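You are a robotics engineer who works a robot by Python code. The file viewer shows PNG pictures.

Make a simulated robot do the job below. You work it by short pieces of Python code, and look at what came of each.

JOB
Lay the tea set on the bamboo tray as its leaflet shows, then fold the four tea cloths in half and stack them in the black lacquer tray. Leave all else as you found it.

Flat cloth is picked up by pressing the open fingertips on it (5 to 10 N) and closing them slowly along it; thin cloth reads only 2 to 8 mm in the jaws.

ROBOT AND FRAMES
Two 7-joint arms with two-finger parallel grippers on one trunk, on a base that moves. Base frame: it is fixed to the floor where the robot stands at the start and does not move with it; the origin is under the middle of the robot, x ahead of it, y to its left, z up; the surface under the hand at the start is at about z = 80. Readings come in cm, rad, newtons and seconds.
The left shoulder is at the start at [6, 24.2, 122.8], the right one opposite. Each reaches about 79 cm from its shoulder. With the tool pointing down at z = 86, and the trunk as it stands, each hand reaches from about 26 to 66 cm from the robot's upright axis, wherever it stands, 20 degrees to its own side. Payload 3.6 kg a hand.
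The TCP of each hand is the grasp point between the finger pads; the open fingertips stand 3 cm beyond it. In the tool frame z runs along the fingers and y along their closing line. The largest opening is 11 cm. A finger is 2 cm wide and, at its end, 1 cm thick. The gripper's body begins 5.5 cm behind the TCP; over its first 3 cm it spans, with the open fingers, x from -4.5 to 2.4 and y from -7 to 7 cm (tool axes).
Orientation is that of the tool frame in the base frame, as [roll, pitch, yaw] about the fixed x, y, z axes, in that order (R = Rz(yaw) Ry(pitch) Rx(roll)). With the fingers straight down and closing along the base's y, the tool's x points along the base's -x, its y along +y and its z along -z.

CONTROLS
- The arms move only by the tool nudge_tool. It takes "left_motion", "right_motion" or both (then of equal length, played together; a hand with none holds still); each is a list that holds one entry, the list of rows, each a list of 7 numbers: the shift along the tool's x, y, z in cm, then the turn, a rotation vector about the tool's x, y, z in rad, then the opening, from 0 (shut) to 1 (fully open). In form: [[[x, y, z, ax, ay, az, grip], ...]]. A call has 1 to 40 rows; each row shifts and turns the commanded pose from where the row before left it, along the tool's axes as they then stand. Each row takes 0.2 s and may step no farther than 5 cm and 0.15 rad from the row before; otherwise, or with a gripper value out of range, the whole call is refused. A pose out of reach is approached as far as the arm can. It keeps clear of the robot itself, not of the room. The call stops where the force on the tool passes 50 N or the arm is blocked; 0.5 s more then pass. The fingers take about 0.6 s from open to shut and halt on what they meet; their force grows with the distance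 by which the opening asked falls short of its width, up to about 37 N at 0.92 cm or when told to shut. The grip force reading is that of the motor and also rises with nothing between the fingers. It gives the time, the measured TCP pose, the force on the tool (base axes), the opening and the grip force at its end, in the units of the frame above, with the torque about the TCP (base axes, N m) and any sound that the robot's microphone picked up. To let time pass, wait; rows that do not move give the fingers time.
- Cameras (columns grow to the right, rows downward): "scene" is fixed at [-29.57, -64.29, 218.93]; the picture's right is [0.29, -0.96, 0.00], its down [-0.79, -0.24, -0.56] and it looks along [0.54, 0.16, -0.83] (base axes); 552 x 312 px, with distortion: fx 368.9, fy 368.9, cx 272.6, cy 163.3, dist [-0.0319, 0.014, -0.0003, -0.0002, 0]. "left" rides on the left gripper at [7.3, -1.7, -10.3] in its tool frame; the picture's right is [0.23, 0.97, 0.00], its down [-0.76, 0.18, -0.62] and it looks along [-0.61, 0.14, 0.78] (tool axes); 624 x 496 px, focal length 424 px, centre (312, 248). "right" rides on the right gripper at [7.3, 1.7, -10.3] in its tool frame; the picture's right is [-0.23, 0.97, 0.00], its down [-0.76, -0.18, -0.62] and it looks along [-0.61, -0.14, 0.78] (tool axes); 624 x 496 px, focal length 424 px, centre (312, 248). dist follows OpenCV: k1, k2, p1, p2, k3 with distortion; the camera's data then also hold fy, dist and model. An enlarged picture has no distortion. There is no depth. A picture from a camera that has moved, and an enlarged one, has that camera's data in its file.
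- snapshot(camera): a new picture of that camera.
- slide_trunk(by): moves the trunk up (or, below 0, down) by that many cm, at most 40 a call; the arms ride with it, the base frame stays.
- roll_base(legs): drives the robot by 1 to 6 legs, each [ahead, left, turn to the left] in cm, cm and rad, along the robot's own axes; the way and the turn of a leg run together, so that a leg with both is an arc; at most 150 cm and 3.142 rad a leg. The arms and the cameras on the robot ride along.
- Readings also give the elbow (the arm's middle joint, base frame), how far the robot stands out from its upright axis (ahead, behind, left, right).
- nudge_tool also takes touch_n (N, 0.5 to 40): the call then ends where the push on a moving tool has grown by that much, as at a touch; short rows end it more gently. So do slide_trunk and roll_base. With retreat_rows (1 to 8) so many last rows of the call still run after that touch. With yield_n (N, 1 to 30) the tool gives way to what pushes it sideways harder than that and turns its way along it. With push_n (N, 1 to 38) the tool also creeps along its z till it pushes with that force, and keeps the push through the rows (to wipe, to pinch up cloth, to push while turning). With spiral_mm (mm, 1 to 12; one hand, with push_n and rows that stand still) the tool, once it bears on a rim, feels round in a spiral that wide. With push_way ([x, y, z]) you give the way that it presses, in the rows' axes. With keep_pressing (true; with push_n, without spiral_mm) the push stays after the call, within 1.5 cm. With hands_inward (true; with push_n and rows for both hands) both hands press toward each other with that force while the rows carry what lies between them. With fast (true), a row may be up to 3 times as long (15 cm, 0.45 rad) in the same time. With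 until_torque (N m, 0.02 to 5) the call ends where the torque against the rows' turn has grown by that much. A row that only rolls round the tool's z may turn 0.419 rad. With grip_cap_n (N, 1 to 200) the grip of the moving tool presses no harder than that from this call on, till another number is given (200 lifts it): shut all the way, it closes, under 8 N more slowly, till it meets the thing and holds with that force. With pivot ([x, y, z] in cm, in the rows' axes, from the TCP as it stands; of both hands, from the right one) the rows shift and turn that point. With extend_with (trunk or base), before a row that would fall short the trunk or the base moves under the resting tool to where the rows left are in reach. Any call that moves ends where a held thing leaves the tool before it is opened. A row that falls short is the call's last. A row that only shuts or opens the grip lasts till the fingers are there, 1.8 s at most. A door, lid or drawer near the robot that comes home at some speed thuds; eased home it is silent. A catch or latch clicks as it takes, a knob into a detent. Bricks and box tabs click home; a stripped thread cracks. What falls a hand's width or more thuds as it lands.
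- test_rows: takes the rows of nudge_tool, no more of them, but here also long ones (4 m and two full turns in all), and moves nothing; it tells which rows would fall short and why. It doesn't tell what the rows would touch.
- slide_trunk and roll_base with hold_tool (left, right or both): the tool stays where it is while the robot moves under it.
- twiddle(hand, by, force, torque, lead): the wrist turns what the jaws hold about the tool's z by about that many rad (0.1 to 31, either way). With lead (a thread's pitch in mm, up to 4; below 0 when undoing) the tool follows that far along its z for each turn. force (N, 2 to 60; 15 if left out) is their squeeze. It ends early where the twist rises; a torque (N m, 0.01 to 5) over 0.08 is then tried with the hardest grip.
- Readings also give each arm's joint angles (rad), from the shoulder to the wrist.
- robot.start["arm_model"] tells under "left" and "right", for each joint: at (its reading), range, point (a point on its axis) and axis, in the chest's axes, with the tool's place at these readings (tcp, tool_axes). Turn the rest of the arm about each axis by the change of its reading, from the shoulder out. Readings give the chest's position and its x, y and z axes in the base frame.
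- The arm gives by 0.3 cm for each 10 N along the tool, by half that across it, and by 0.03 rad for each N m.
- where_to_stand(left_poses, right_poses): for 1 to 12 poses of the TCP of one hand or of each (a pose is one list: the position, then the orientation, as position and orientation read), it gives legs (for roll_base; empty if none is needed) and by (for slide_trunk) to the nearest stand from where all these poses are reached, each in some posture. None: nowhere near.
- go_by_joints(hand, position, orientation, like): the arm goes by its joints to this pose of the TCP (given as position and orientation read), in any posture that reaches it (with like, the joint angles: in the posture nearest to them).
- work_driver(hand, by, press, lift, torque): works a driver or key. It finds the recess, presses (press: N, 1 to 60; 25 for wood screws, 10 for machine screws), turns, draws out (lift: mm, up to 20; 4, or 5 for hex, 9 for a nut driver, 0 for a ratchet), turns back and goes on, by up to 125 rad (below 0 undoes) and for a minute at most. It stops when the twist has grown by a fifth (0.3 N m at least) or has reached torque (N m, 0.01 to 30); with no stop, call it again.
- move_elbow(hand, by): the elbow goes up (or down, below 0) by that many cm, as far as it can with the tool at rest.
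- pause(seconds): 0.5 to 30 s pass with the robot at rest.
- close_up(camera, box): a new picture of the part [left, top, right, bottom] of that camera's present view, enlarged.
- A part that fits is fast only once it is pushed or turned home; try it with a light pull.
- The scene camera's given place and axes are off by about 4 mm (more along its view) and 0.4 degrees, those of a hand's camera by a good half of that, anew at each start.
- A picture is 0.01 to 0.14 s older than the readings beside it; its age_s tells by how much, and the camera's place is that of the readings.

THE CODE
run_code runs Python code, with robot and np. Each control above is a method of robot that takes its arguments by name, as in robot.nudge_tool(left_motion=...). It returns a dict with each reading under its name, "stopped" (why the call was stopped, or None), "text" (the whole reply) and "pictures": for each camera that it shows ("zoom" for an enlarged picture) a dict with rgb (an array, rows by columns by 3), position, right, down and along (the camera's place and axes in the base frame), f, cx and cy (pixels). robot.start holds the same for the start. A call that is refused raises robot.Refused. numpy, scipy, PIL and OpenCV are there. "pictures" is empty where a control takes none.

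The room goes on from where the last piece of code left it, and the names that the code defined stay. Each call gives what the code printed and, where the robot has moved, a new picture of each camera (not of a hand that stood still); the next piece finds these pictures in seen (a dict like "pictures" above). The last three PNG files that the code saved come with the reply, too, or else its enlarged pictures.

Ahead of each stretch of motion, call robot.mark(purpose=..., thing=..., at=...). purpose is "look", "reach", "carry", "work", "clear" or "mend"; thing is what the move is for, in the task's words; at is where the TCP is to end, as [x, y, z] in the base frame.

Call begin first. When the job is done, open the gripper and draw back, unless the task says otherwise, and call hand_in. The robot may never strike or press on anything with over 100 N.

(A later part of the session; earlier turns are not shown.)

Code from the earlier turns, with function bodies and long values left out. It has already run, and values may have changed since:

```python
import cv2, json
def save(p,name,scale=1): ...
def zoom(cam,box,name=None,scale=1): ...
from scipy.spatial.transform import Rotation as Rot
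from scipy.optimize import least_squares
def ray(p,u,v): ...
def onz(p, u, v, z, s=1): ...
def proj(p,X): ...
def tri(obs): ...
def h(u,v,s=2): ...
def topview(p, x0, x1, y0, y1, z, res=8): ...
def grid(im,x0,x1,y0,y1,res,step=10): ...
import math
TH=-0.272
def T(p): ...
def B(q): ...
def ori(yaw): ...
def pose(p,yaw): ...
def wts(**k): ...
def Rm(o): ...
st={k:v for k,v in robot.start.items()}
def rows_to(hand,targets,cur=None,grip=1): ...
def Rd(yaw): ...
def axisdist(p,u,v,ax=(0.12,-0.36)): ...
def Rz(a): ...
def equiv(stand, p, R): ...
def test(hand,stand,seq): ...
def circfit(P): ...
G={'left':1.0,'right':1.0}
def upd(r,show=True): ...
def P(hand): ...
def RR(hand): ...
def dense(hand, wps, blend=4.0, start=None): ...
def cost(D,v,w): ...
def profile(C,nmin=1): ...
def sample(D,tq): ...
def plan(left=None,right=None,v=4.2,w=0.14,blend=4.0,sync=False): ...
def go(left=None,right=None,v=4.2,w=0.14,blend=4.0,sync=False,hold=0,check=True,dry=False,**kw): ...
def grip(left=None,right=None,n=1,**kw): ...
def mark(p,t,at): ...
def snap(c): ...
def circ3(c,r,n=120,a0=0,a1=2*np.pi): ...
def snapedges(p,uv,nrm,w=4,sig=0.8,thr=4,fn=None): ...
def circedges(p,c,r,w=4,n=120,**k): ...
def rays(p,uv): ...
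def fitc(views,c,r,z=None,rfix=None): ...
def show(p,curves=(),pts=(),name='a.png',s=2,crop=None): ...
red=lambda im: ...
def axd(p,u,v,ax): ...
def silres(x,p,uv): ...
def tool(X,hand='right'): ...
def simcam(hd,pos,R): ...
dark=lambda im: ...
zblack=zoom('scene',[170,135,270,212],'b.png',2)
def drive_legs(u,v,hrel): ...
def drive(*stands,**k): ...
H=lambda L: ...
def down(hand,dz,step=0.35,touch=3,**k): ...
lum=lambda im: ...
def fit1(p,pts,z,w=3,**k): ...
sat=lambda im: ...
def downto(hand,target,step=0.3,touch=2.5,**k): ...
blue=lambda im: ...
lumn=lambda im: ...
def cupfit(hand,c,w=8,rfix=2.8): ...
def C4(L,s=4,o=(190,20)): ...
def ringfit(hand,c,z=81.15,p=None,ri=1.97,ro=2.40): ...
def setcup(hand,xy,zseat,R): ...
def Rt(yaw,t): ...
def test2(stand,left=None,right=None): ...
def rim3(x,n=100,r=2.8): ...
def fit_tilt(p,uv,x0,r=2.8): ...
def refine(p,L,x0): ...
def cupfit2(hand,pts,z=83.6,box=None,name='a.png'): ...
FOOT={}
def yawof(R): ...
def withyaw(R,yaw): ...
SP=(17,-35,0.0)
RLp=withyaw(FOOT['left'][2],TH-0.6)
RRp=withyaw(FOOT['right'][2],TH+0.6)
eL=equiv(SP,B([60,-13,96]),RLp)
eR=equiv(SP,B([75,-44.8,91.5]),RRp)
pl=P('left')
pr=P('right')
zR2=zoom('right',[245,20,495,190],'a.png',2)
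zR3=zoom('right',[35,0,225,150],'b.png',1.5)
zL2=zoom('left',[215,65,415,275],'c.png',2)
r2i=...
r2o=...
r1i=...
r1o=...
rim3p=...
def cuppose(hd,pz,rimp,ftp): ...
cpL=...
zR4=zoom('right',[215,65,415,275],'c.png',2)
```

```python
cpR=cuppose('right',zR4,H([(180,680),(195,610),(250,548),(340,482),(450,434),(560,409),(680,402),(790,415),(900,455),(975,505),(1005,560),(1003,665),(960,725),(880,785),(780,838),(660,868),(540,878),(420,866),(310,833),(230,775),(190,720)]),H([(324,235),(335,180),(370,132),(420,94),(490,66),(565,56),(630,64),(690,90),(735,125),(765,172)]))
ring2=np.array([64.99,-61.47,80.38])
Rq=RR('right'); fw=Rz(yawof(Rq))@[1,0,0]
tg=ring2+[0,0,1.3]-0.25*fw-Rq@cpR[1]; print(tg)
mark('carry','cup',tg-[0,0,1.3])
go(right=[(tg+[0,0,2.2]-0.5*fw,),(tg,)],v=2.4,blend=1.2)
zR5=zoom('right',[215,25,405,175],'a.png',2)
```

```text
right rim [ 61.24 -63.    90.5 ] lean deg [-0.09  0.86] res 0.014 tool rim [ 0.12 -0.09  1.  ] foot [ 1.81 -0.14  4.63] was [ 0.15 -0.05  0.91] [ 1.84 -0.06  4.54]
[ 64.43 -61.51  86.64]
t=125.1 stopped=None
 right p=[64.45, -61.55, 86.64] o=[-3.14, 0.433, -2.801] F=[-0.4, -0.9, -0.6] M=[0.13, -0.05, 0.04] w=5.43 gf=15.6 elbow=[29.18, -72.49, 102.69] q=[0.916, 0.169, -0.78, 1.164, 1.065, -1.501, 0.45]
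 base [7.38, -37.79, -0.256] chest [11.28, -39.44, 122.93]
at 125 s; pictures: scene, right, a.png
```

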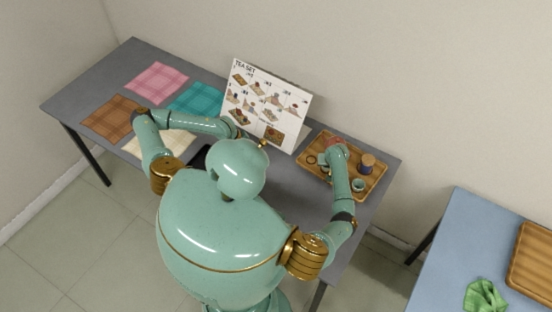

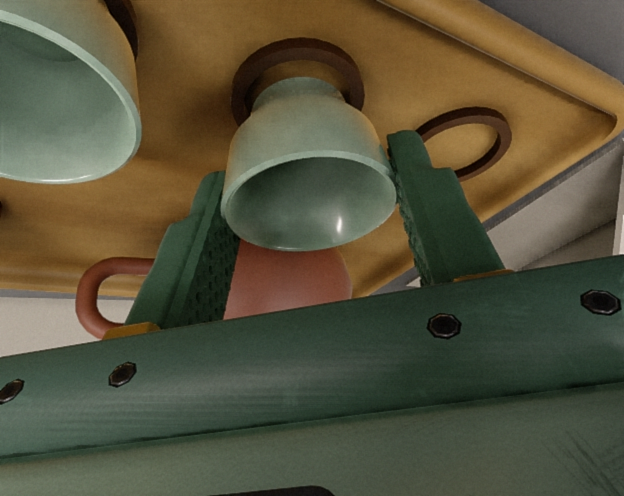

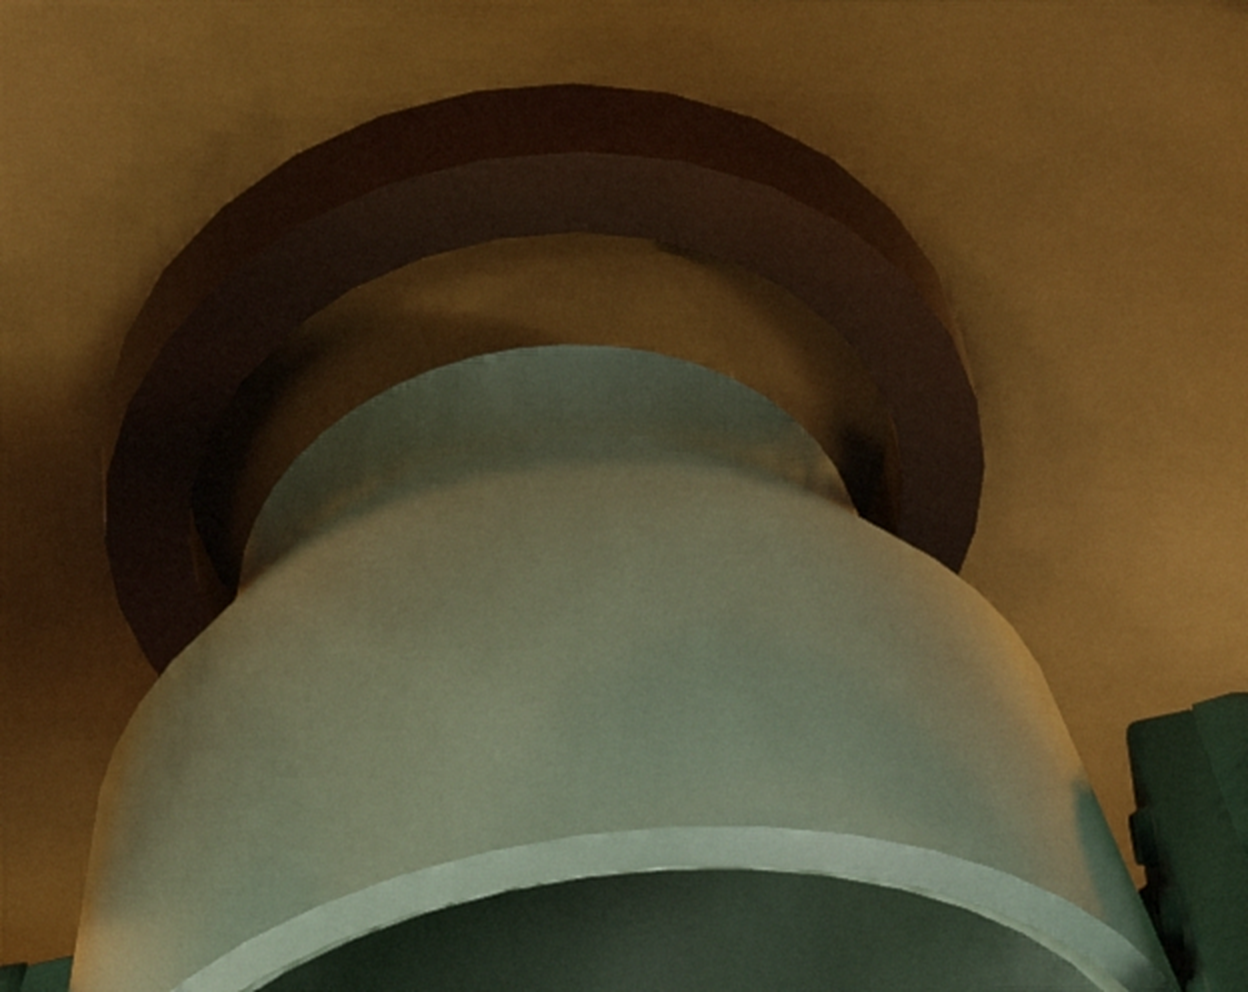

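```python
ri=H([(192,520),(198,465),(238,388),(302,322),(370,278),(450,250),(510,237),(585,232),(660,239),(730,262),(800,297),(860,352),(897,425),(902,490)])
ro=H([(160,670),(120,605),(106,535),(110,465),(135,395),(200,305),(290,230),(400,178),(490,157),(580,151),(680,159),(780,186),(870,240),(935,305),(972,385),(985,465),(977,535),(961,572)])
rb=H([(122,345),(165,270),(225,205),(297,154),(385,116),(478,91),(575,83),(670,93),(755,118),(832,158),(895,212),(935,265)])
a=fitc([(zR5,ri)],ring2+[0,0,.4],2,rfix=1.99)[0]; b=fitc([(zR5,ro)],ring2+[0,0,.4],2.45,rfix=2.45)[0]; c=fitc([(zR5,rb)],ring2,2.45,rfix=2.46)[0]
print(a,b,c, fitc([(zR5,ro),(zR2,r2o)],b[:3],2.45),fitc([(zR5,ro)],b[:3],2.45,z=80.78))
print('foot now',P('right')+RR('right')@cpR[1])
```

```text
[ 64.82 -61.55  81.15   1.99] [ 64.85 -61.56  81.12   2.45] [ 64.83 -61.55  80.66   2.46] (array([ 64.43, -61.64,  81.53,   2.36]), np.float64(0.016709165159346506)) (array([ 65.17, -61.5 ,  80.78,   2.52]), np.float64(0.009141653499447733))
foot now [ 64.78 -61.59  81.68]
at 125 s; pictures: none, as the robot has not moved
```

```python
def footpath(hd,foot_t,pts,R=None,touch=3):
    R=RR(hd) if R is None else R
    r=robot.nudge_tool(**{hd+'_motion':rows_to(hd,[(np.array(q)-R@foot_t,R) for q in pts],grip=G[hd])},touch_n=touch); upd(r,hd); print('foot',P(hd)+RR(hd)@foot_t); return r
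footpath('right',cpR[1],[np.array([64.88,-61.54,81.3])+k*0.25*np.array([0.1,0.03,-1]) for k in range(7)])
zR6=zoom('right',[215,25,405,175],'a.png',1.5)
```

```text
t=126.8 stopped=stopped in row 6 (right hand): the force on the tool changed by as much as was asked; the commanded pose now lies on the row's line, as far along as the tool got
 right p=[64.63, -61.49, 85.65] o=[-3.14, 0.433, -2.801] F=[-0.2, -0.5, -0.5] M=[0.08, 0.0, 0.02] w=5.43 gf=15.7 elbow=[29.32, -72.2, 102.6] q=[0.915, 0.157, -0.784, 1.122, 1.047, -1.459, 0.422]
 base [7.38, -37.79, -0.256] chest [11.26, -39.44, 122.93]
foot [ 64.96 -61.53  80.69]
at 127 s; pictures: scene, right, a.png
```

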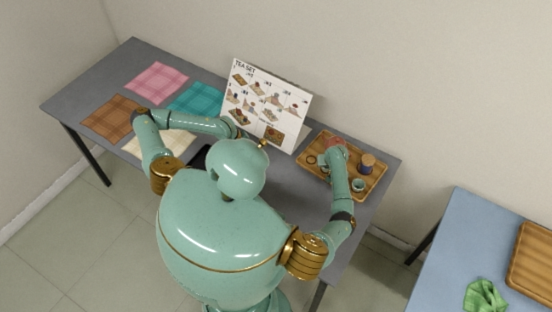

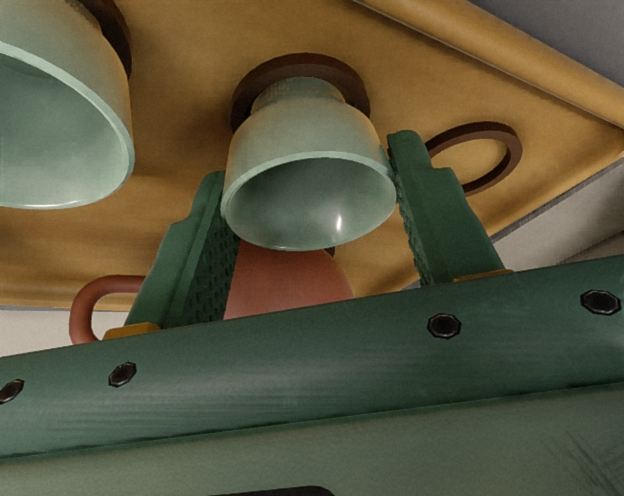

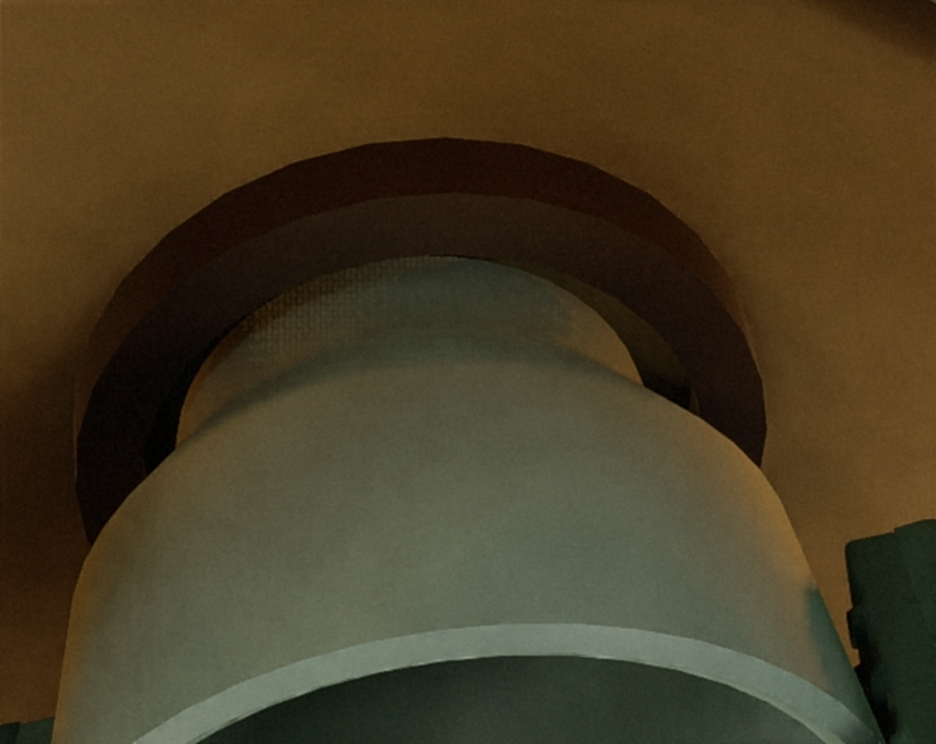

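```python
mark('clear','cup',B([57,-58,98]))
grip(right=0.6)
zR7=zoom('right',[205,25,425,275],'b.png',1.3)
def align(a,b):
    a=a/np.linalg.norm(a); b=np.array(b,float); c=np.cross(a,b); s=np.linalg.norm(c)
    return Rot.from_rotvec(c/s*math.atan2(s,a@b)).as_matrix() if s>1e-9 else np.eye(3)
RLv=withyaw(align(RR('left')@cpL[2],[0,0,1])@RR('left'),TH-0.6)
ring1=np.array([67.62,-54.03,80.65]); fwl=Rz(TH-0.6)@[1,0,0]
hov=ring1+[0,0,5.5]-3.6*fwl-RLv@cpL[1]
mark('carry','cup',ring1-RLv@cpL[1])
pr=P('right')
go(left=[(B([66,-22,95]),RLv),(hov,RLv)],right=[(pr+RR('right')@[0,0,-4]+[0,0,4],None,0.6),(B([57,-58,98]),Rd(TH+1.2),0.45)],v=3.6,blend=3)
zL3=zoom('left',[185,0,445,280],'a.png',2)
```

```text
t=127.3 stopped=None
 right p=[64.58, -61.51, 85.56] o=[3.142, 0.433, -2.801] F=[-0.1, -0.8, 0.1] M=[0.11, 0.02, 0.03] w=6.63 gf=0.0 elbow=[29.2, -72.2, 102.52] q=[0.913, 0.157, -0.784, 1.126, 1.047, -1.459, 0.422]
 base [7.38, -37.79, -0.256] chest [11.28, -39.44, 122.93]
t=130.2 stopped=None
 left p=[64.69, -50.85, 91.03] o=[-3.032, 0.433, 2.319] F=[-0.4, -0.6, -0.2] M=[0.07, -0.08, 0.05] w=5.36 gf=16.6 elbow=[48.89, -17.51, 112.6] q=[1.337, 0.307, -1.496, 1.285, 1.504, -1.185, 0.749]
 right p=[39.3, -71.09, 98.02] o=[-3.141, -0.002, -2.218] F=[0.4, -0.3, -0.3] M=[0.04, 0.06, 0.0] w=5.04 gf=0.0 elbow=[18.19, -89.49, 109.71] q=[0.963, 0.873, -0.908, 2.152, 2.119, -2.37, 0.784]
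 base [7.38, -37.79, -0.256] chest [11.27, -39.51, 122.94]
at 130 s; pictures: scene, right, left, b.png, a.png
```

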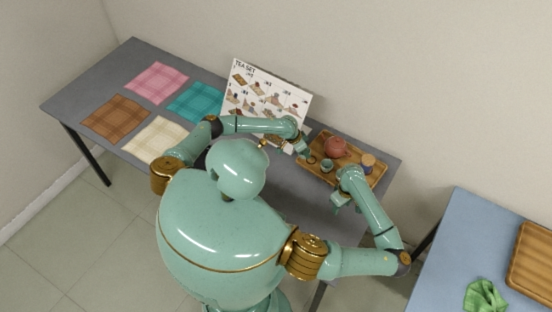

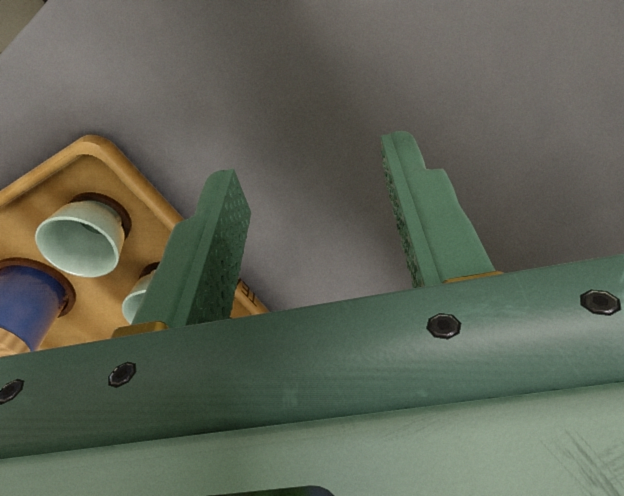

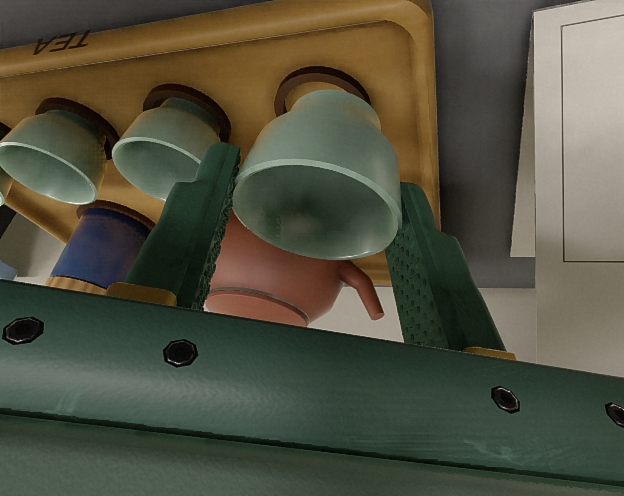

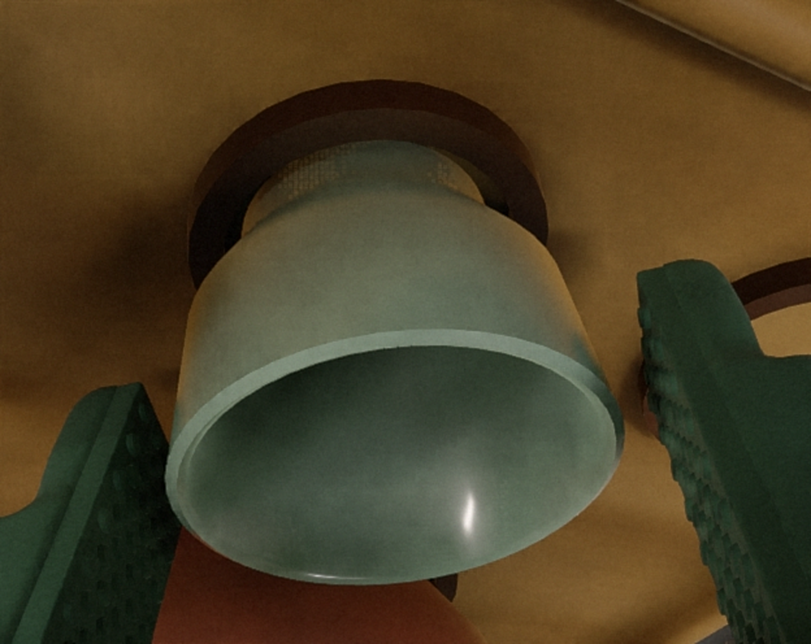

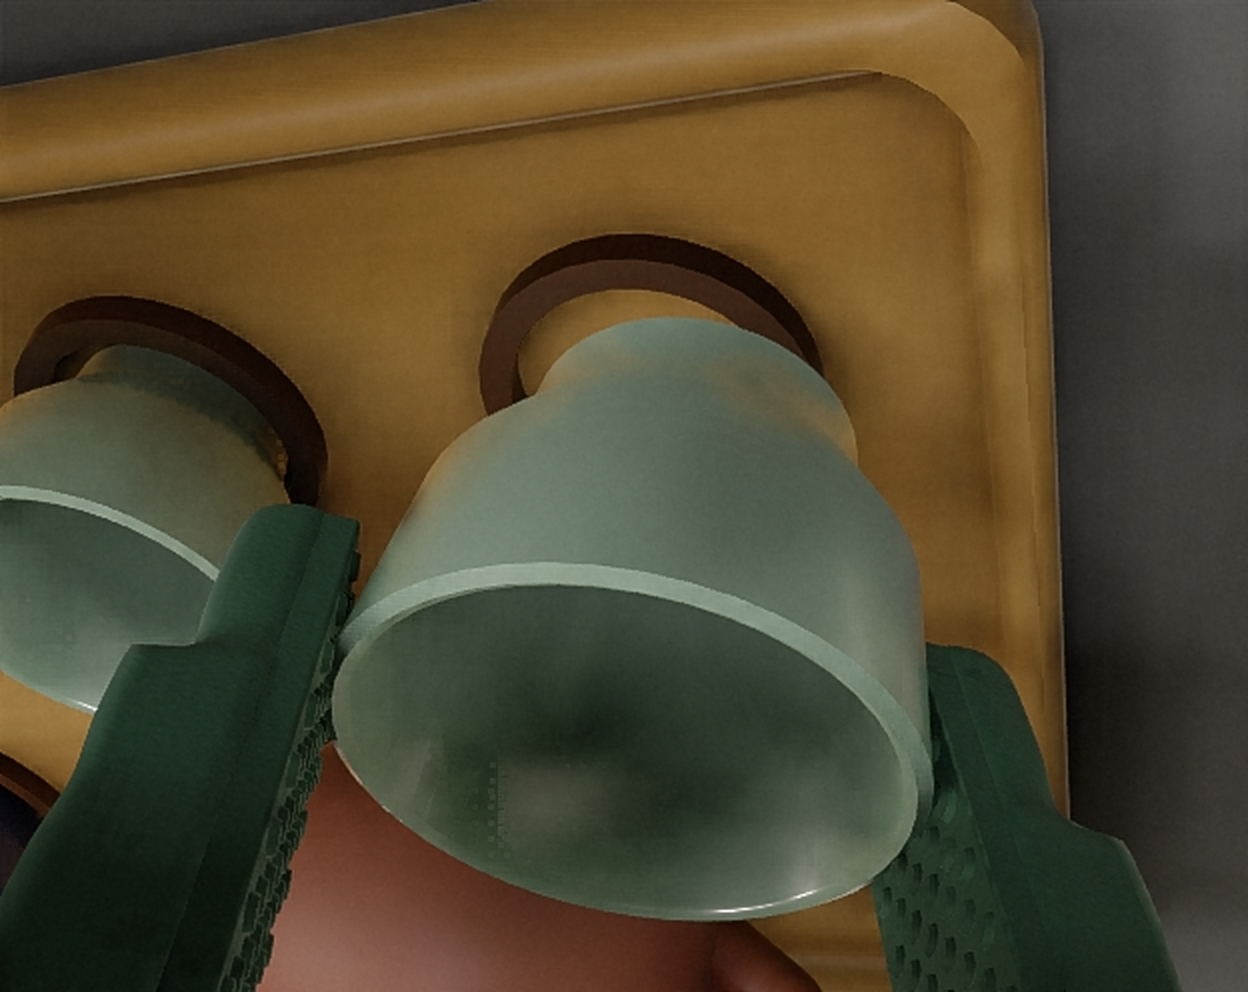

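```python
cpL=cuppose('left',zL3,H([(333,690),(343,637),(385,598),(455,572),(545,562),(630,570),(730,597),(820,645),(890,708),(928,770),(930,812),(900,855),(830,901),(760,917),(700,921),(610,910),(520,885),(430,842),(365,787),(338,735)]),H([(540,388),(560,358),(592,336),(630,321),(675,317),(720,323),(765,339),(810,370),(842,405),(856,445)]))
r1i=H([(524,396),(517,365),(528,333),(555,306),(595,292),(635,289),(680,297),(720,313)])
r1o=H([(487,412),(479,375),(486,340),(510,300),(560,269),(625,259),(690,269),(750,299),(795,340)])
r1b=H([(497,300),(530,265),(575,242),(635,234),(690,241),(745,269),(790,308),(815,345)])
r2b=H([(20,350),(40,315),(80,299),(125,296),(180,307),(240,338),(290,382),(318,422)])
for z in (80.3,80.6,80.9):
    a=fitc([(zL3,r1b)],ring1,2.46,z=z)[0]; b=fitc([(zL3,r2b)],(64.9,-61.5,z),2.46,z=z,rfix=a[3])[0]; c=fitc([(zL3,r1o)],ring1,2.46,z=z+.45)[0]; d=fitc([(zL3,r1i)],ring1,2,z=z+.45,rfix=c[3]*1.99/2.45)[0]
    print(a,c,d,'r2',b,np.linalg.norm(a[:2]-b[:2]))
```

```text
left rim [ 65.26 -51.33  90.12] lean deg [-0.12  0.08] res 0.01 tool rim [-0.29  0.21  1.12] foot [1.38 0.61 4.73] was [-0.4   0.19  1.01] [1.29 0.17 4.63]
[ 68.15 -55.31  80.3    2.57] [ 68.2  -55.32  80.75   2.58] [ 68.21 -55.29  80.75   2.1 ] r2 [ 65.02 -63.15  80.3    2.57] 8.430711381108038
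[ 67.95 -55.1   80.6    2.52] [ 68.   -55.1   81.05   2.53] [ 68.01 -55.07  81.05   2.06] r2 [ 64.88 -62.79  80.6    2.52] 8.282473768916889
[ 67.75 -54.89  80.9    2.48] [ 67.79 -54.88  81.35   2.49] [ 67.8  -54.85  81.35   2.02] r2 [ 64.74 -62.44  80.9    2.48] 8.134246051372495
at 130 s; pictures: none, as the robot has not moved
```

```python
ring1=np.array([67.64,-54.73,81.1]); Rq=RR('left')
tg=ring1+[0,0,1.3]-0.25*fwl-Rq@cpL[1]
go(left=[(tg+[0,0,2.2]-0.5*fwl,),(tg,)],v=2.4,blend=1.2)
zL5=zoom('left',[235,35,425,185],'a.png',2); print('foot now',P('left')+RR('left')@cpL[1])
```

```text
t=131.3 stopped=None
 left p=[66.91, -54.01, 87.27] o=[-3.03, 0.431, 2.319] F=[-0.2, -0.6, 0.0] M=[0.08, -0.05, 0.04] w=5.36 gf=16.3 elbow=[47.59, -23.1, 110.89] q=[1.285, 0.122, -1.466, 0.937, 1.513, -1.098, 0.538]
 base [7.38, -37.79, -0.256] chest [11.27, -39.5, 122.94]
foot now [ 67.47 -54.49  82.36]
at 131 s; pictures: scene, left, a.png
```

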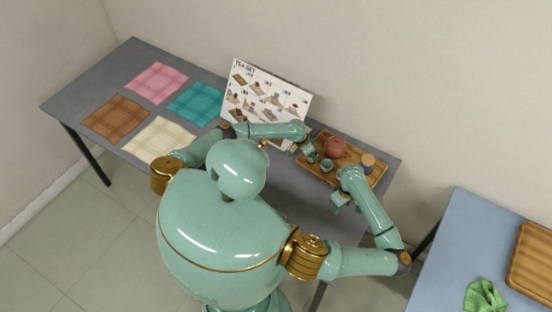

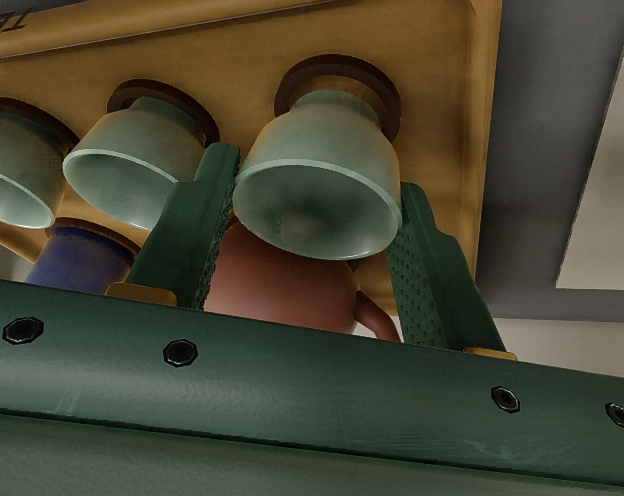

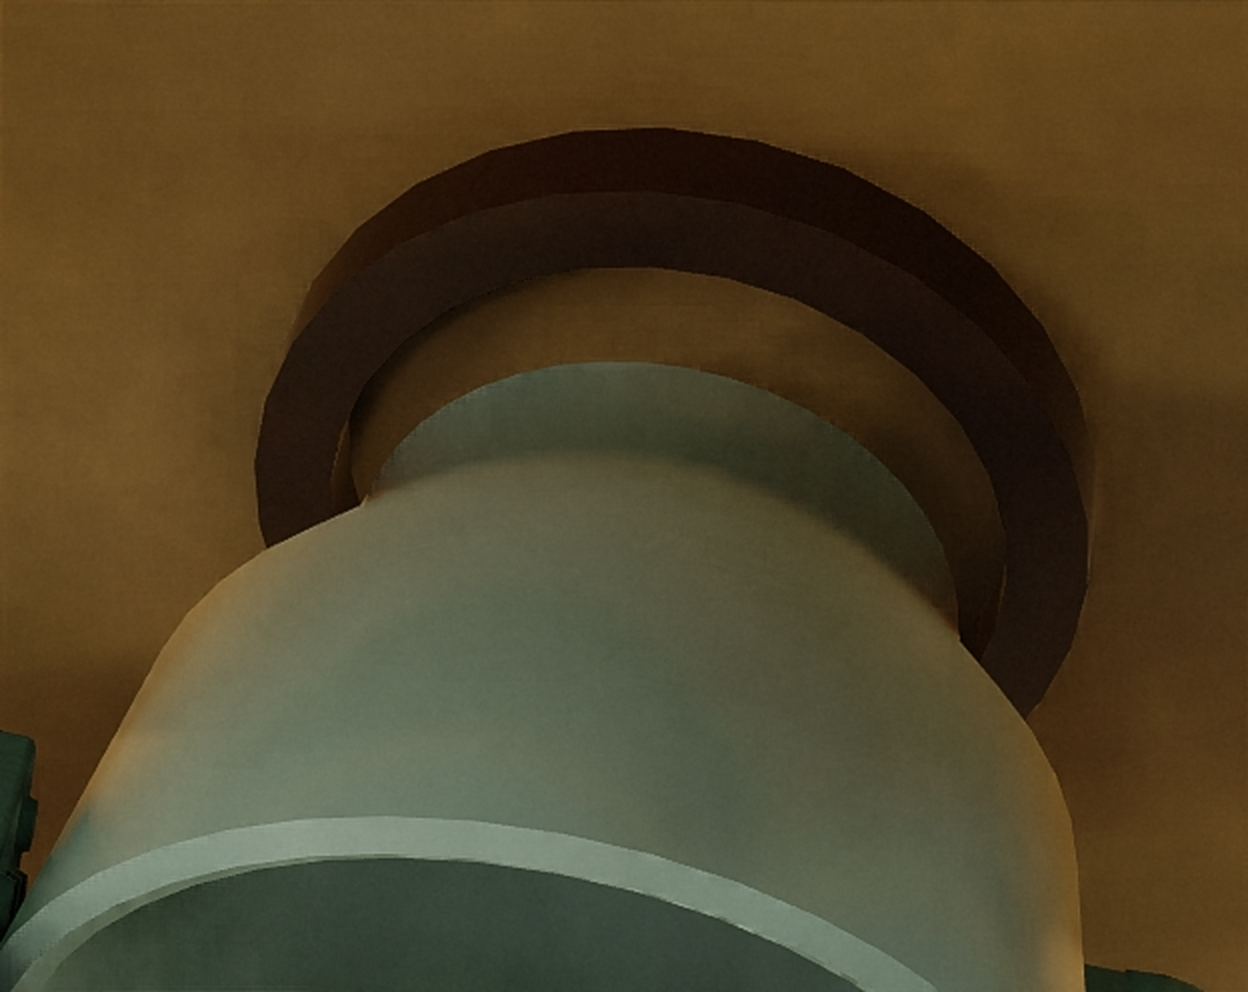

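```python
ri=H([(333,500),(336,455),(362,390),(410,337),(470,300),(535,278),(600,268),(660,268),(730,278),(795,298),(862,333),(925,382),(972,440),(998,500),(1006,560),(1000,615),(982,657)])
ro=H([(268,546),(256,495),(258,430),(282,360),(330,295),(400,243),(480,208),(570,192),(650,192),(740,205),(830,234),(920,281),(990,340),(1050,420),(1083,505),(1087,580),(1070,652),(1030,715)])
rb=H([(312,285),(357,229),(418,183),(490,152),(575,132),(665,128),(755,140),(842,168),(922,209),(992,262),(1048,332),(1083,408)])
a=fitc([(zL5,ri)],ring1+[0,0,.4],2,rfix=1.99)[0]; b=fitc([(zL5,ro)],ring1+[0,0,.4],2.45,rfix=2.45)[0]; c=fitc([(zL5,rb)],ring1,2.45,rfix=2.46)[0]
print(a,b,c)
cen=(a[:3]+b[:3])/2
assert np.linalg.norm(cen[:2]-ring1[:2])<0.5 and abs(cen[2]-81.55)<0.5
footpath('left',cpL[1],[cen+[0,0,0.2]+0.02*fwl+k*0.25*(0.1*fwl+[0,0,-1]) for k in range(7)])
zL6=zoom('left',[235,35,425,185],'a.png',1.5)
```

```text
[ 67.75 -54.77  81.5    1.99] [ 67.74 -54.76  81.53   2.45] [ 67.8  -54.81  80.94   2.46]
t=133.1 stopped=stopped in row 6 (left hand): the force on the tool changed by as much as was asked; the commanded pose now lies on the row's line, as far along as the tool got
 left p=[67.29, -54.3, 86.05] o=[-3.03, 0.433, 2.319] F=[0.0, -0.4, -0.5] M=[0.03, -0.03, 0.03] w=5.36 gf=16.9 elbow=[47.1, -24.3, 110.3] q=[1.265, 0.084, -1.456, 0.853, 1.51, -1.068, 0.478]
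 base [7.38, -37.79, -0.256] chest [11.24, -39.48, 122.94]
foot [ 67.86 -54.79  81.14]
at 133 s; pictures: scene, left, a.png
```

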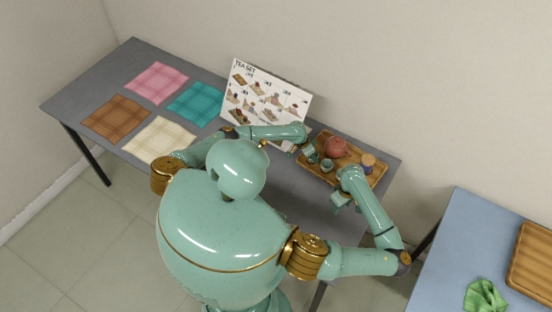

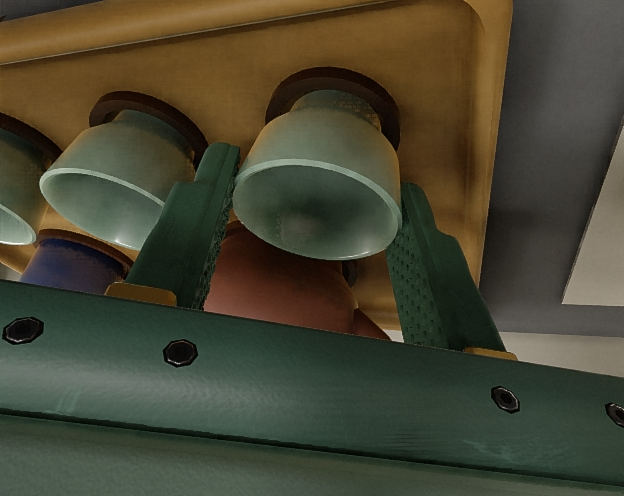

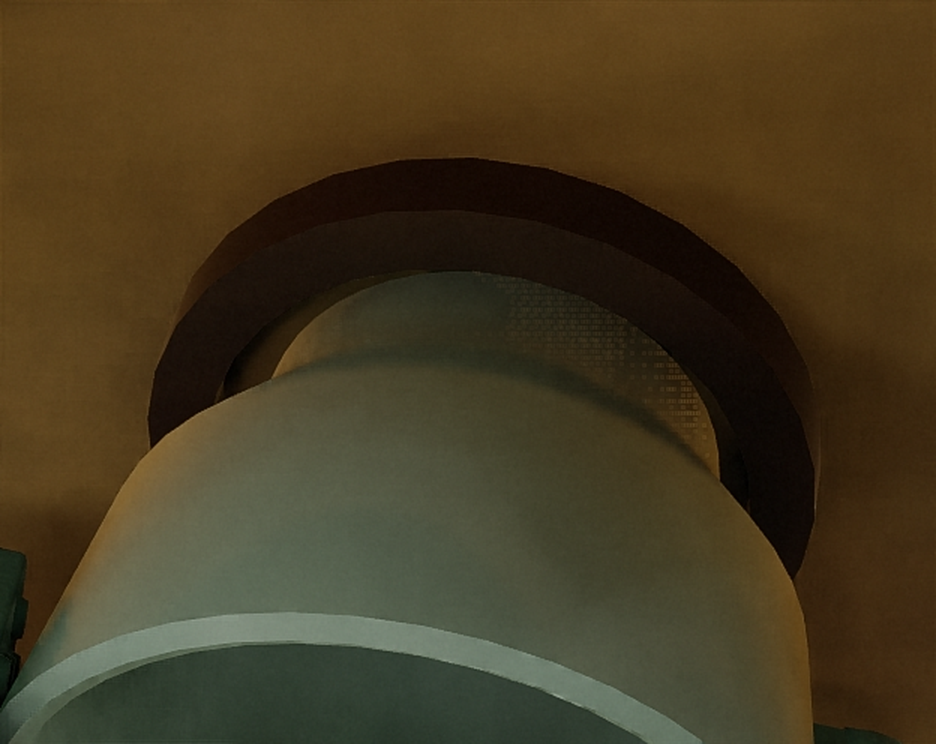

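```python
mark('clear','cup',B([62,-15,97]))
grip(left=0.6)
zL7=zoom('left',[205,45,435,285],'b.png',1.2)
def tview(p,u0,u1,v0,v1,z=80.1,res=12,off=(0,0,0),g=5):
    us=np.arange(u1,u0,-1/res); vs=np.arange(v1,v0,-1/res); UU,VV=np.meshgrid(us,vs,indexing='ij')
    c,s=math.cos(TH),math.sin(TH); X=np.stack([c*UU.ravel()-s*VV.ravel(),s*UU.ravel()+c*VV.ravel(),np.full(UU.size,z)],1)-np.array(off)
    uv=proj(p,X); uv[((X-p['position'])@p['along'])<1]=-10
    uv=uv.astype(np.float32).reshape(len(us),len(vs),2); im=cv2.remap(p['rgb'],uv[...,0],uv[...,1],cv2.INTER_CUBIC)
    return grid(im,u0,u1,v0,v1,res,g) if g else im
OFF=np.array([0.0,-1.35,0])
zcl2=zoom('scene',[76,52,236,172])
save(tview(zcl2,30,100,10,85,off=OFF),'a.png')
save(tview(zblack,35,70,-25,20,z=82.5,res=20,off=OFF),'c.png')
```

```text
t=133.6 stopped=None
 left p=[67.23, -54.32, 85.99] o=[-3.03, 0.431, 2.319] F=[0.2, -0.5, 0.2] M=[0.06, -0.01, 0.02] w=6.55 gf=0.2 elbow=[46.99, -24.28, 110.31] q=[1.264, 0.082, -1.456, 0.855, 1.508, -1.068, 0.48]
 base [7.38, -37.79, -0.256] chest [11.26, -39.5, 122.94]
at 134 s; pictures: scene, left, b.png, a.png, c.png
```

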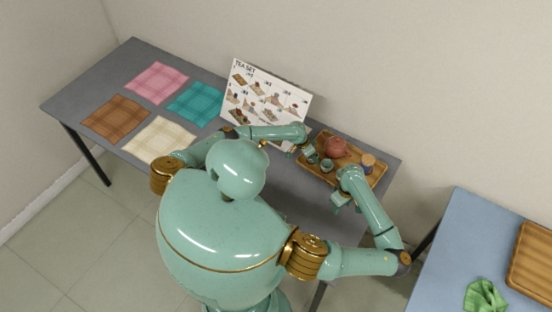

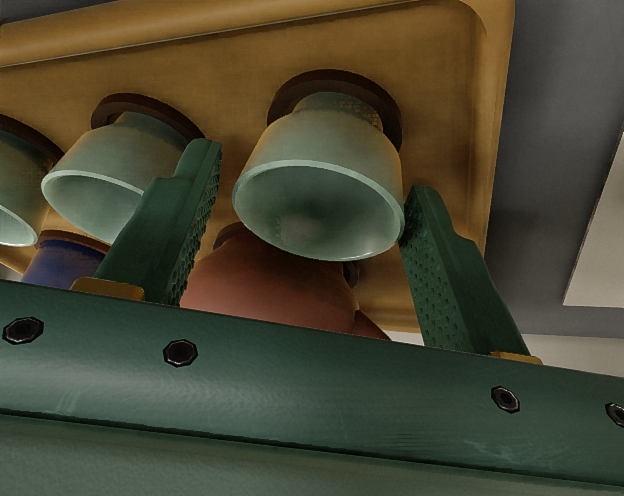

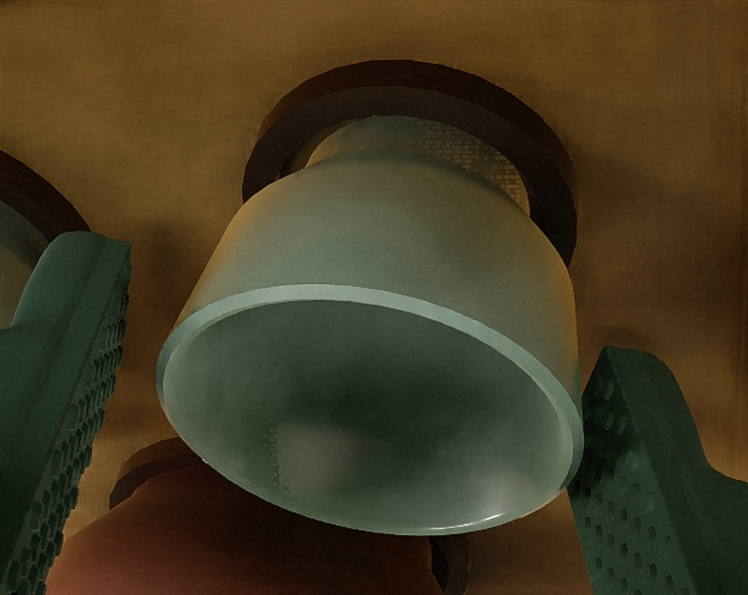

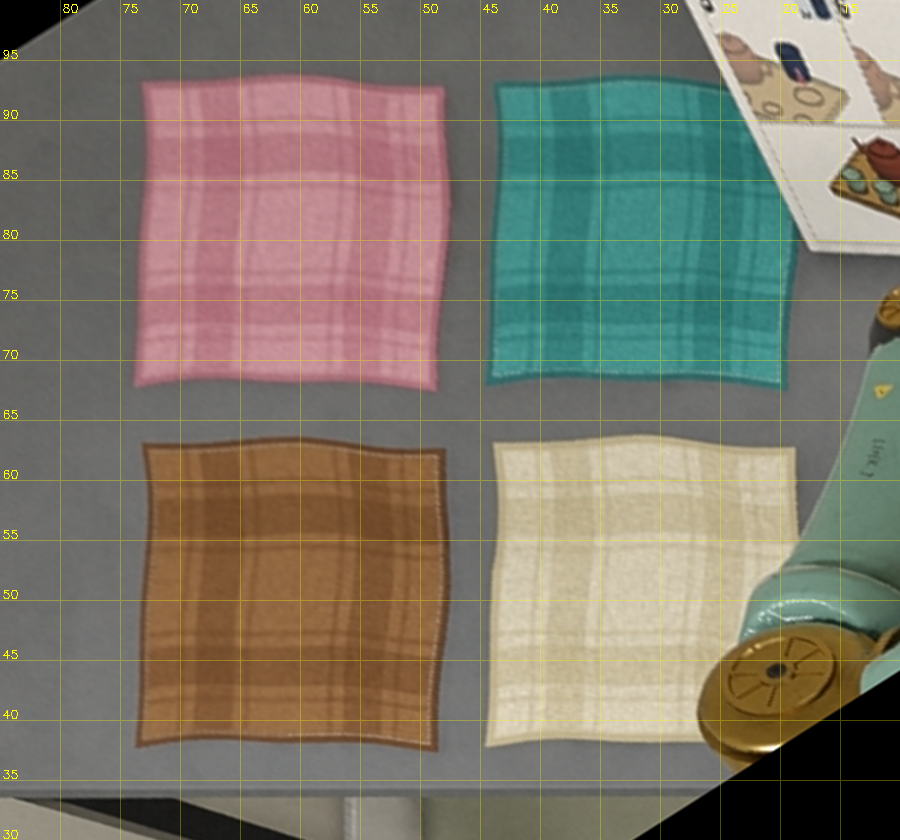

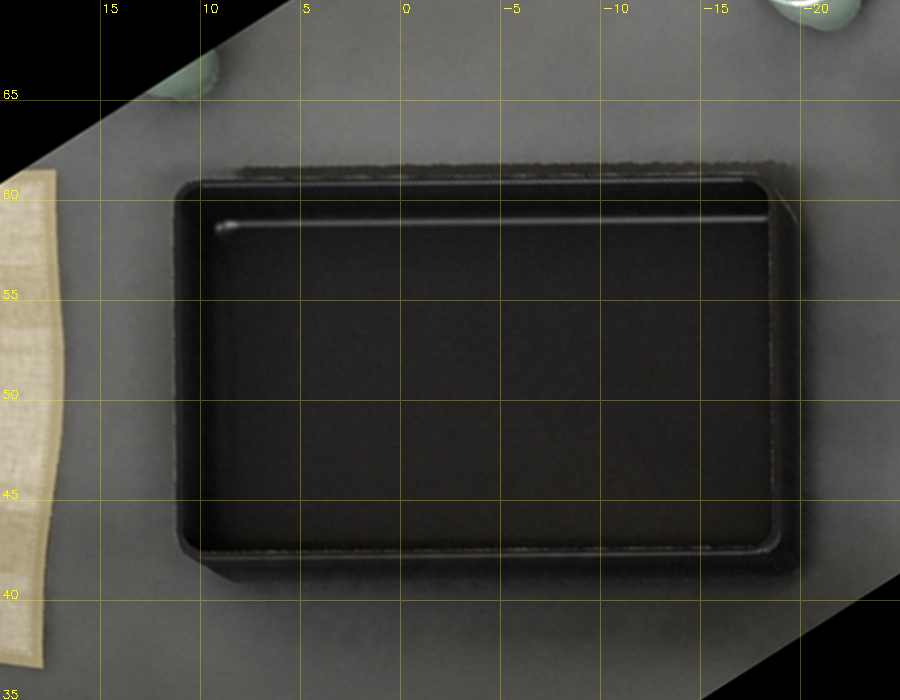

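```python
def Rc(hd,tilt=0,dyaw=0):
    # jaws close along u; tilt>0: fingers point back (-u), wrist ahead
    R=Rd(TH+(-math.pi/2 if hd=='left' else math.pi/2)); 
    return Rz(dyaw)@Rot.from_rotvec(B([0,1,0])*tilt).as_matrix()@R
print(Rc('left',0.5)@[0,0,1])
TC=np.array([51.8,-3.7]); HW=11.1
def seq(hd,uc,vc,lay=1):
    s=1 if hd=='left' else -1
    return [((uc,vc+s*HW,92),Rc(hd)),((uc,vc+s*HW,83),Rc(hd)),((uc,vc+s*HW,99),Rc(hd))],[((TC[0]-lay*8,TC[1]+s*HW,98),Rc(hd)),((TC[0],TC[1]+s*HW,89),Rc(hd,.25*lay)),((TC[0]+lay*6,TC[1]+s*HW,84),Rc(hd,.5*lay)),((TC[0]+lay*9,TC[1]+s*HW,90),Rc(hd,.5*lay))]
for stand in [(10,14,0),(14,14,0),(14,20,0),(14,28,0),(18,28,0),(18,20,0)]:
    for lay in (1,-1):
        out=[]
        for hd in('left','right'):
            a,b=seq(hd,50.3,31.2,lay); t=test2(stand,**{hd:a+b}); out.append('ok' if 'every' in t else t[:130])
        print(stand,lay,out)
for stand in [(18,31,0),(18,22,0),(20,31,0)]:
    print(stand,[test2(stand,**{hd:seq(hd,80.5,31.2)[0]})[:230] for hd in('left','right')])
```

```text
[-0.46  0.13 -0.88]
(10, 14, 0) 1 ['left hand would fall short: row 6, 7 (row 6: joint 2 at its end (1 is at the shoulder); short by 2.0 cm and 0.07 rad; the last pos', 'ok']
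(10, 14, 0) -1 ['ok', 'ok']
(14, 14, 0) 1 ['ok', 'ok']
(14, 14, 0) -1 ["left hand would fall short: row 7 (row 7: the arm would meet the robot's body; short by 5.2 cm and 0.0 rad; the last pose is in re", 'right hand would fall short: row 7 (row 7: joint 4 at its end (1 is at the shoulder); short by 3.0 cm and 0.0 rad; the last pose i']
(14, 20, 0) 1 ['left hand would fall short: row 6, 7 (row 6: joint 2 at its end (1 is at the shoulder); short by 2.6 cm and 0.087 rad; the last po', 'ok']
(14, 20, 0) -1 ["left hand would fall short: row 7 (row 7: the arm would meet the robot's body; short by 1.3 cm and 0.0 rad; the last pose is in re", 'right hand would fall short: row 7 (row 7: joint 4 at its end (1 is at the shoulder); short by 1.1 cm and 0.0 rad; the last pose i']
(14, 28, 0) 1 ['left hand would fall short: row 5, 6, 7 (row 5: the arm would meet the other arm; short by 11.8 cm and 0.244 rad; no clear posture', 'ok']
(14, 28, 0) -1 ['left hand would fall short: row 4, 5, 6, 7 (row 4: the arm would meet the other arm; short by 4.0 cm and 0.0 rad; no clear posture', 'ok']
(18, 28, 0) 1 ['left hand would fall short: row 4, 5, 6, 7 (row 4: joint 2 at its end (1 is at the shoulder); short by 0.8 cm and 0.0 rad; no clea', 'right hand would fall short: row 4 (row 4: joint 4 at its end (1 is at the shoulder); short by 20.0 cm and 0.0 rad; another postur']
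(18, 28, 0) -1 ['left hand would fall short: row 4, 5, 6, 7 (row 4: the arm would meet the other arm; short by 6.0 cm and 0.0 rad; no clear posture', 'ok']
(18, 20, 0) 1 ['left hand would fall short: row 6, 7 (row 6: joint 2 at its end (1 is at the shoulder); short by 0.3 cm and 0.017 rad; the last po', 'right hand would fall short: row 4 (row 4: joint 4 at its end (1 is at the shoulder); short by 16.4 cm and 0.0 rad; another postur']
(18, 20, 0) -1 ["left hand would fall short: row 7 (row 7: the arm would meet the robot's body; short by 6.4 cm and 0.0 rad; the last pose is in re", 'right hand would fall short: row 7 (row 7: joint 4 at its end (1 is at the shoulder); short by 3.4 cm and 0.0 rad; the last pose i']
(18, 31, 0) ['left hand would fall short: row 2 (row 2: the arm is stretched; short by 2.7 cm and 0.0 rad; another posture of the arm reaches the last pose; with extend_with the robot looks for a place from which the rows are in reach)', 'right hand would fall short: row 2 (row 2: the arm is stretched; short by 4.4 cm and 0.0 rad; another posture of the arm reaches the last pose; with extend_with the robot looks for a place from which the rows are in reach)']
(18, 22, 0) ['every row is in reach', 'right hand would fall short: row 1, 2, 3 (row 1: the arm is stretched; short by 1.9 cm and 0.017 rad; the last pose is in reach with the trunk moved by -5.0 cm; with extend_with the robot looks for a place from which the rows are ']
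(20, 31, 0) ['every row is in reach', 'every row is in reach']
at 134 s; pictures: scene
```

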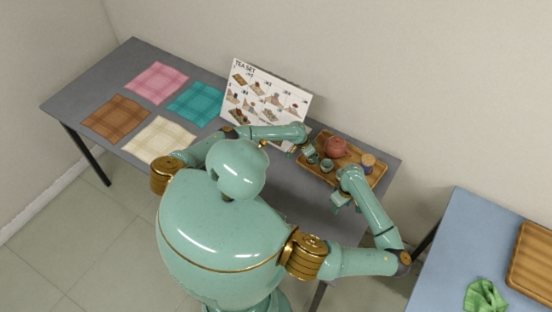

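```python
SB=(14,14,0)
eL=equiv(SB,B([50.4,43.5,95]),Rc('left')); eR=equiv(SB,B([50.3,18.5,95]),Rc('right'))
pl=P('left')
kw=dict(left=[(pl+RR('left')@[0,0,-3.5]+[0,0,5],None,0.6),(eL[0],eL[1],0.38)],right=[(eR[0],eR[1],0.38)],blend=3)
mark('reach','beige tea cloth',B([50.4,42.3,83]))
go(**kw)
zt3=zoom('scene',[296,126,390,204],'c.png',2)
```

```text
t=136.9 stopped=None
 left p=[50.21, -18.44, 95.17] o=[3.141, -0.002, 1.313] F=[0.2, -0.2, 0.1] M=[0.03, 0.02, 0.0] w=4.1 gf=0.0 elbow=[38.7, 7.71, 119.0] q=[1.388, 1.232, -1.548, 2.217, 1.859, -1.716, -0.045]
 right p=[43.62, -42.58, 95.04] o=[3.138, 0.0, -1.827] F=[0.5, -0.2, -0.3] M=[0.04, 0.09, 0.0] w=4.12 gf=0.1 elbow=[32.99, -68.3, 106.21] q=[1.096, 0.03, -1.269, 1.745, 1.955, -2.445, 0.899]
 base [7.38, -37.79, -0.256] chest [11.25, -39.46, 122.98]
at 137 s; pictures: scene, right, left, c.png
```

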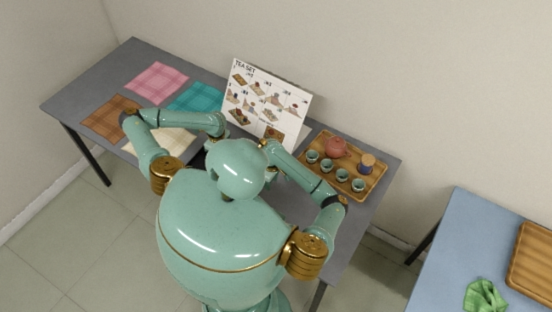

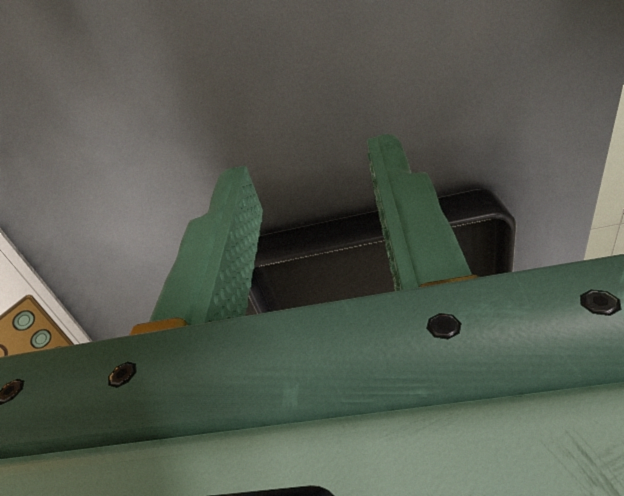

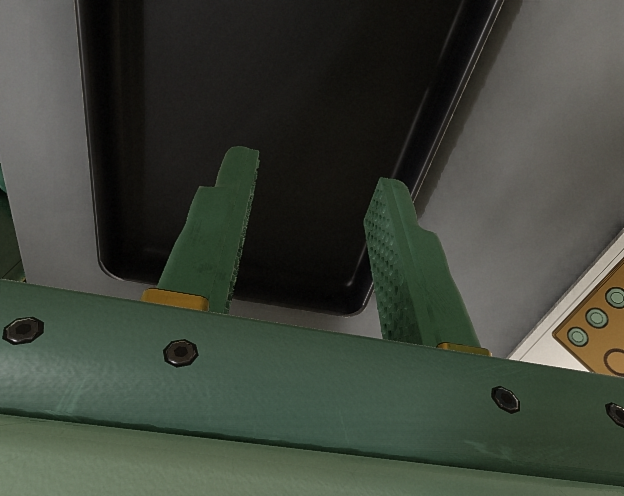

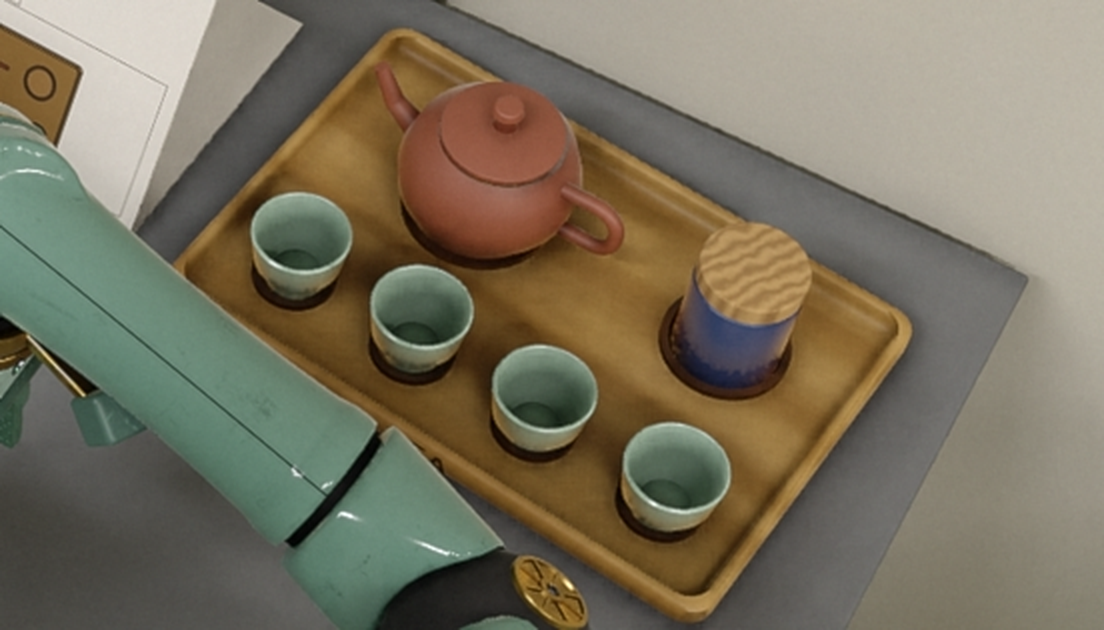

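```python
ptL=seen['left'];ptR=seen['right']
drive(SB)
def hviews(u0,u1,v0,v1,z=80,res=18,name='a.png'):
    ps={hd:snap(hd) for hd in('left','right')}
    ims=[tview(ps[hd],u0,u1,v0,v1,z,res) for hd in('left','right')]
    save(np.concatenate(ims,1),name); return ps
pv=hviews(33,68,14,48)
zrob2=zoom('scene',[0,60,240,300],'c.png',2)
```

```text
[[-2.8738672872152957, 48.44302779247747, -0.016000000000000014]]
t=140.9 stopped=None
 left p=[60.63, 27.78, 95.14] o=[-3.141, -0.001, 1.293] F=[-0.1, -0.2, 0.0] M=[0.03, -0.01, 0.0] w=4.1 gf=0.2 elbow=[49.7, 54.1, 119.01] q=[1.388, 1.232, -1.548, 2.217, 1.859, -1.716, -0.044]
 right p=[53.55, 3.74, 95.01] o=[3.138, -0.002, -1.848] F=[0.7, 0.0, 0.0] M=[0.01, 0.09, 0.0] w=4.12 gf=0.1 elbow=[42.39, -21.79, 106.21] q=[1.096, 0.031, -1.269, 1.747, 1.955, -2.445, 0.899]
 base [17.26, 8.7, -0.28] chest [21.22, 7.56, 122.98]
stand [14.29 13.02  0.  ] -0.008000000000000007
at 141 s; pictures: scene, right, left, a.png, c.png
```

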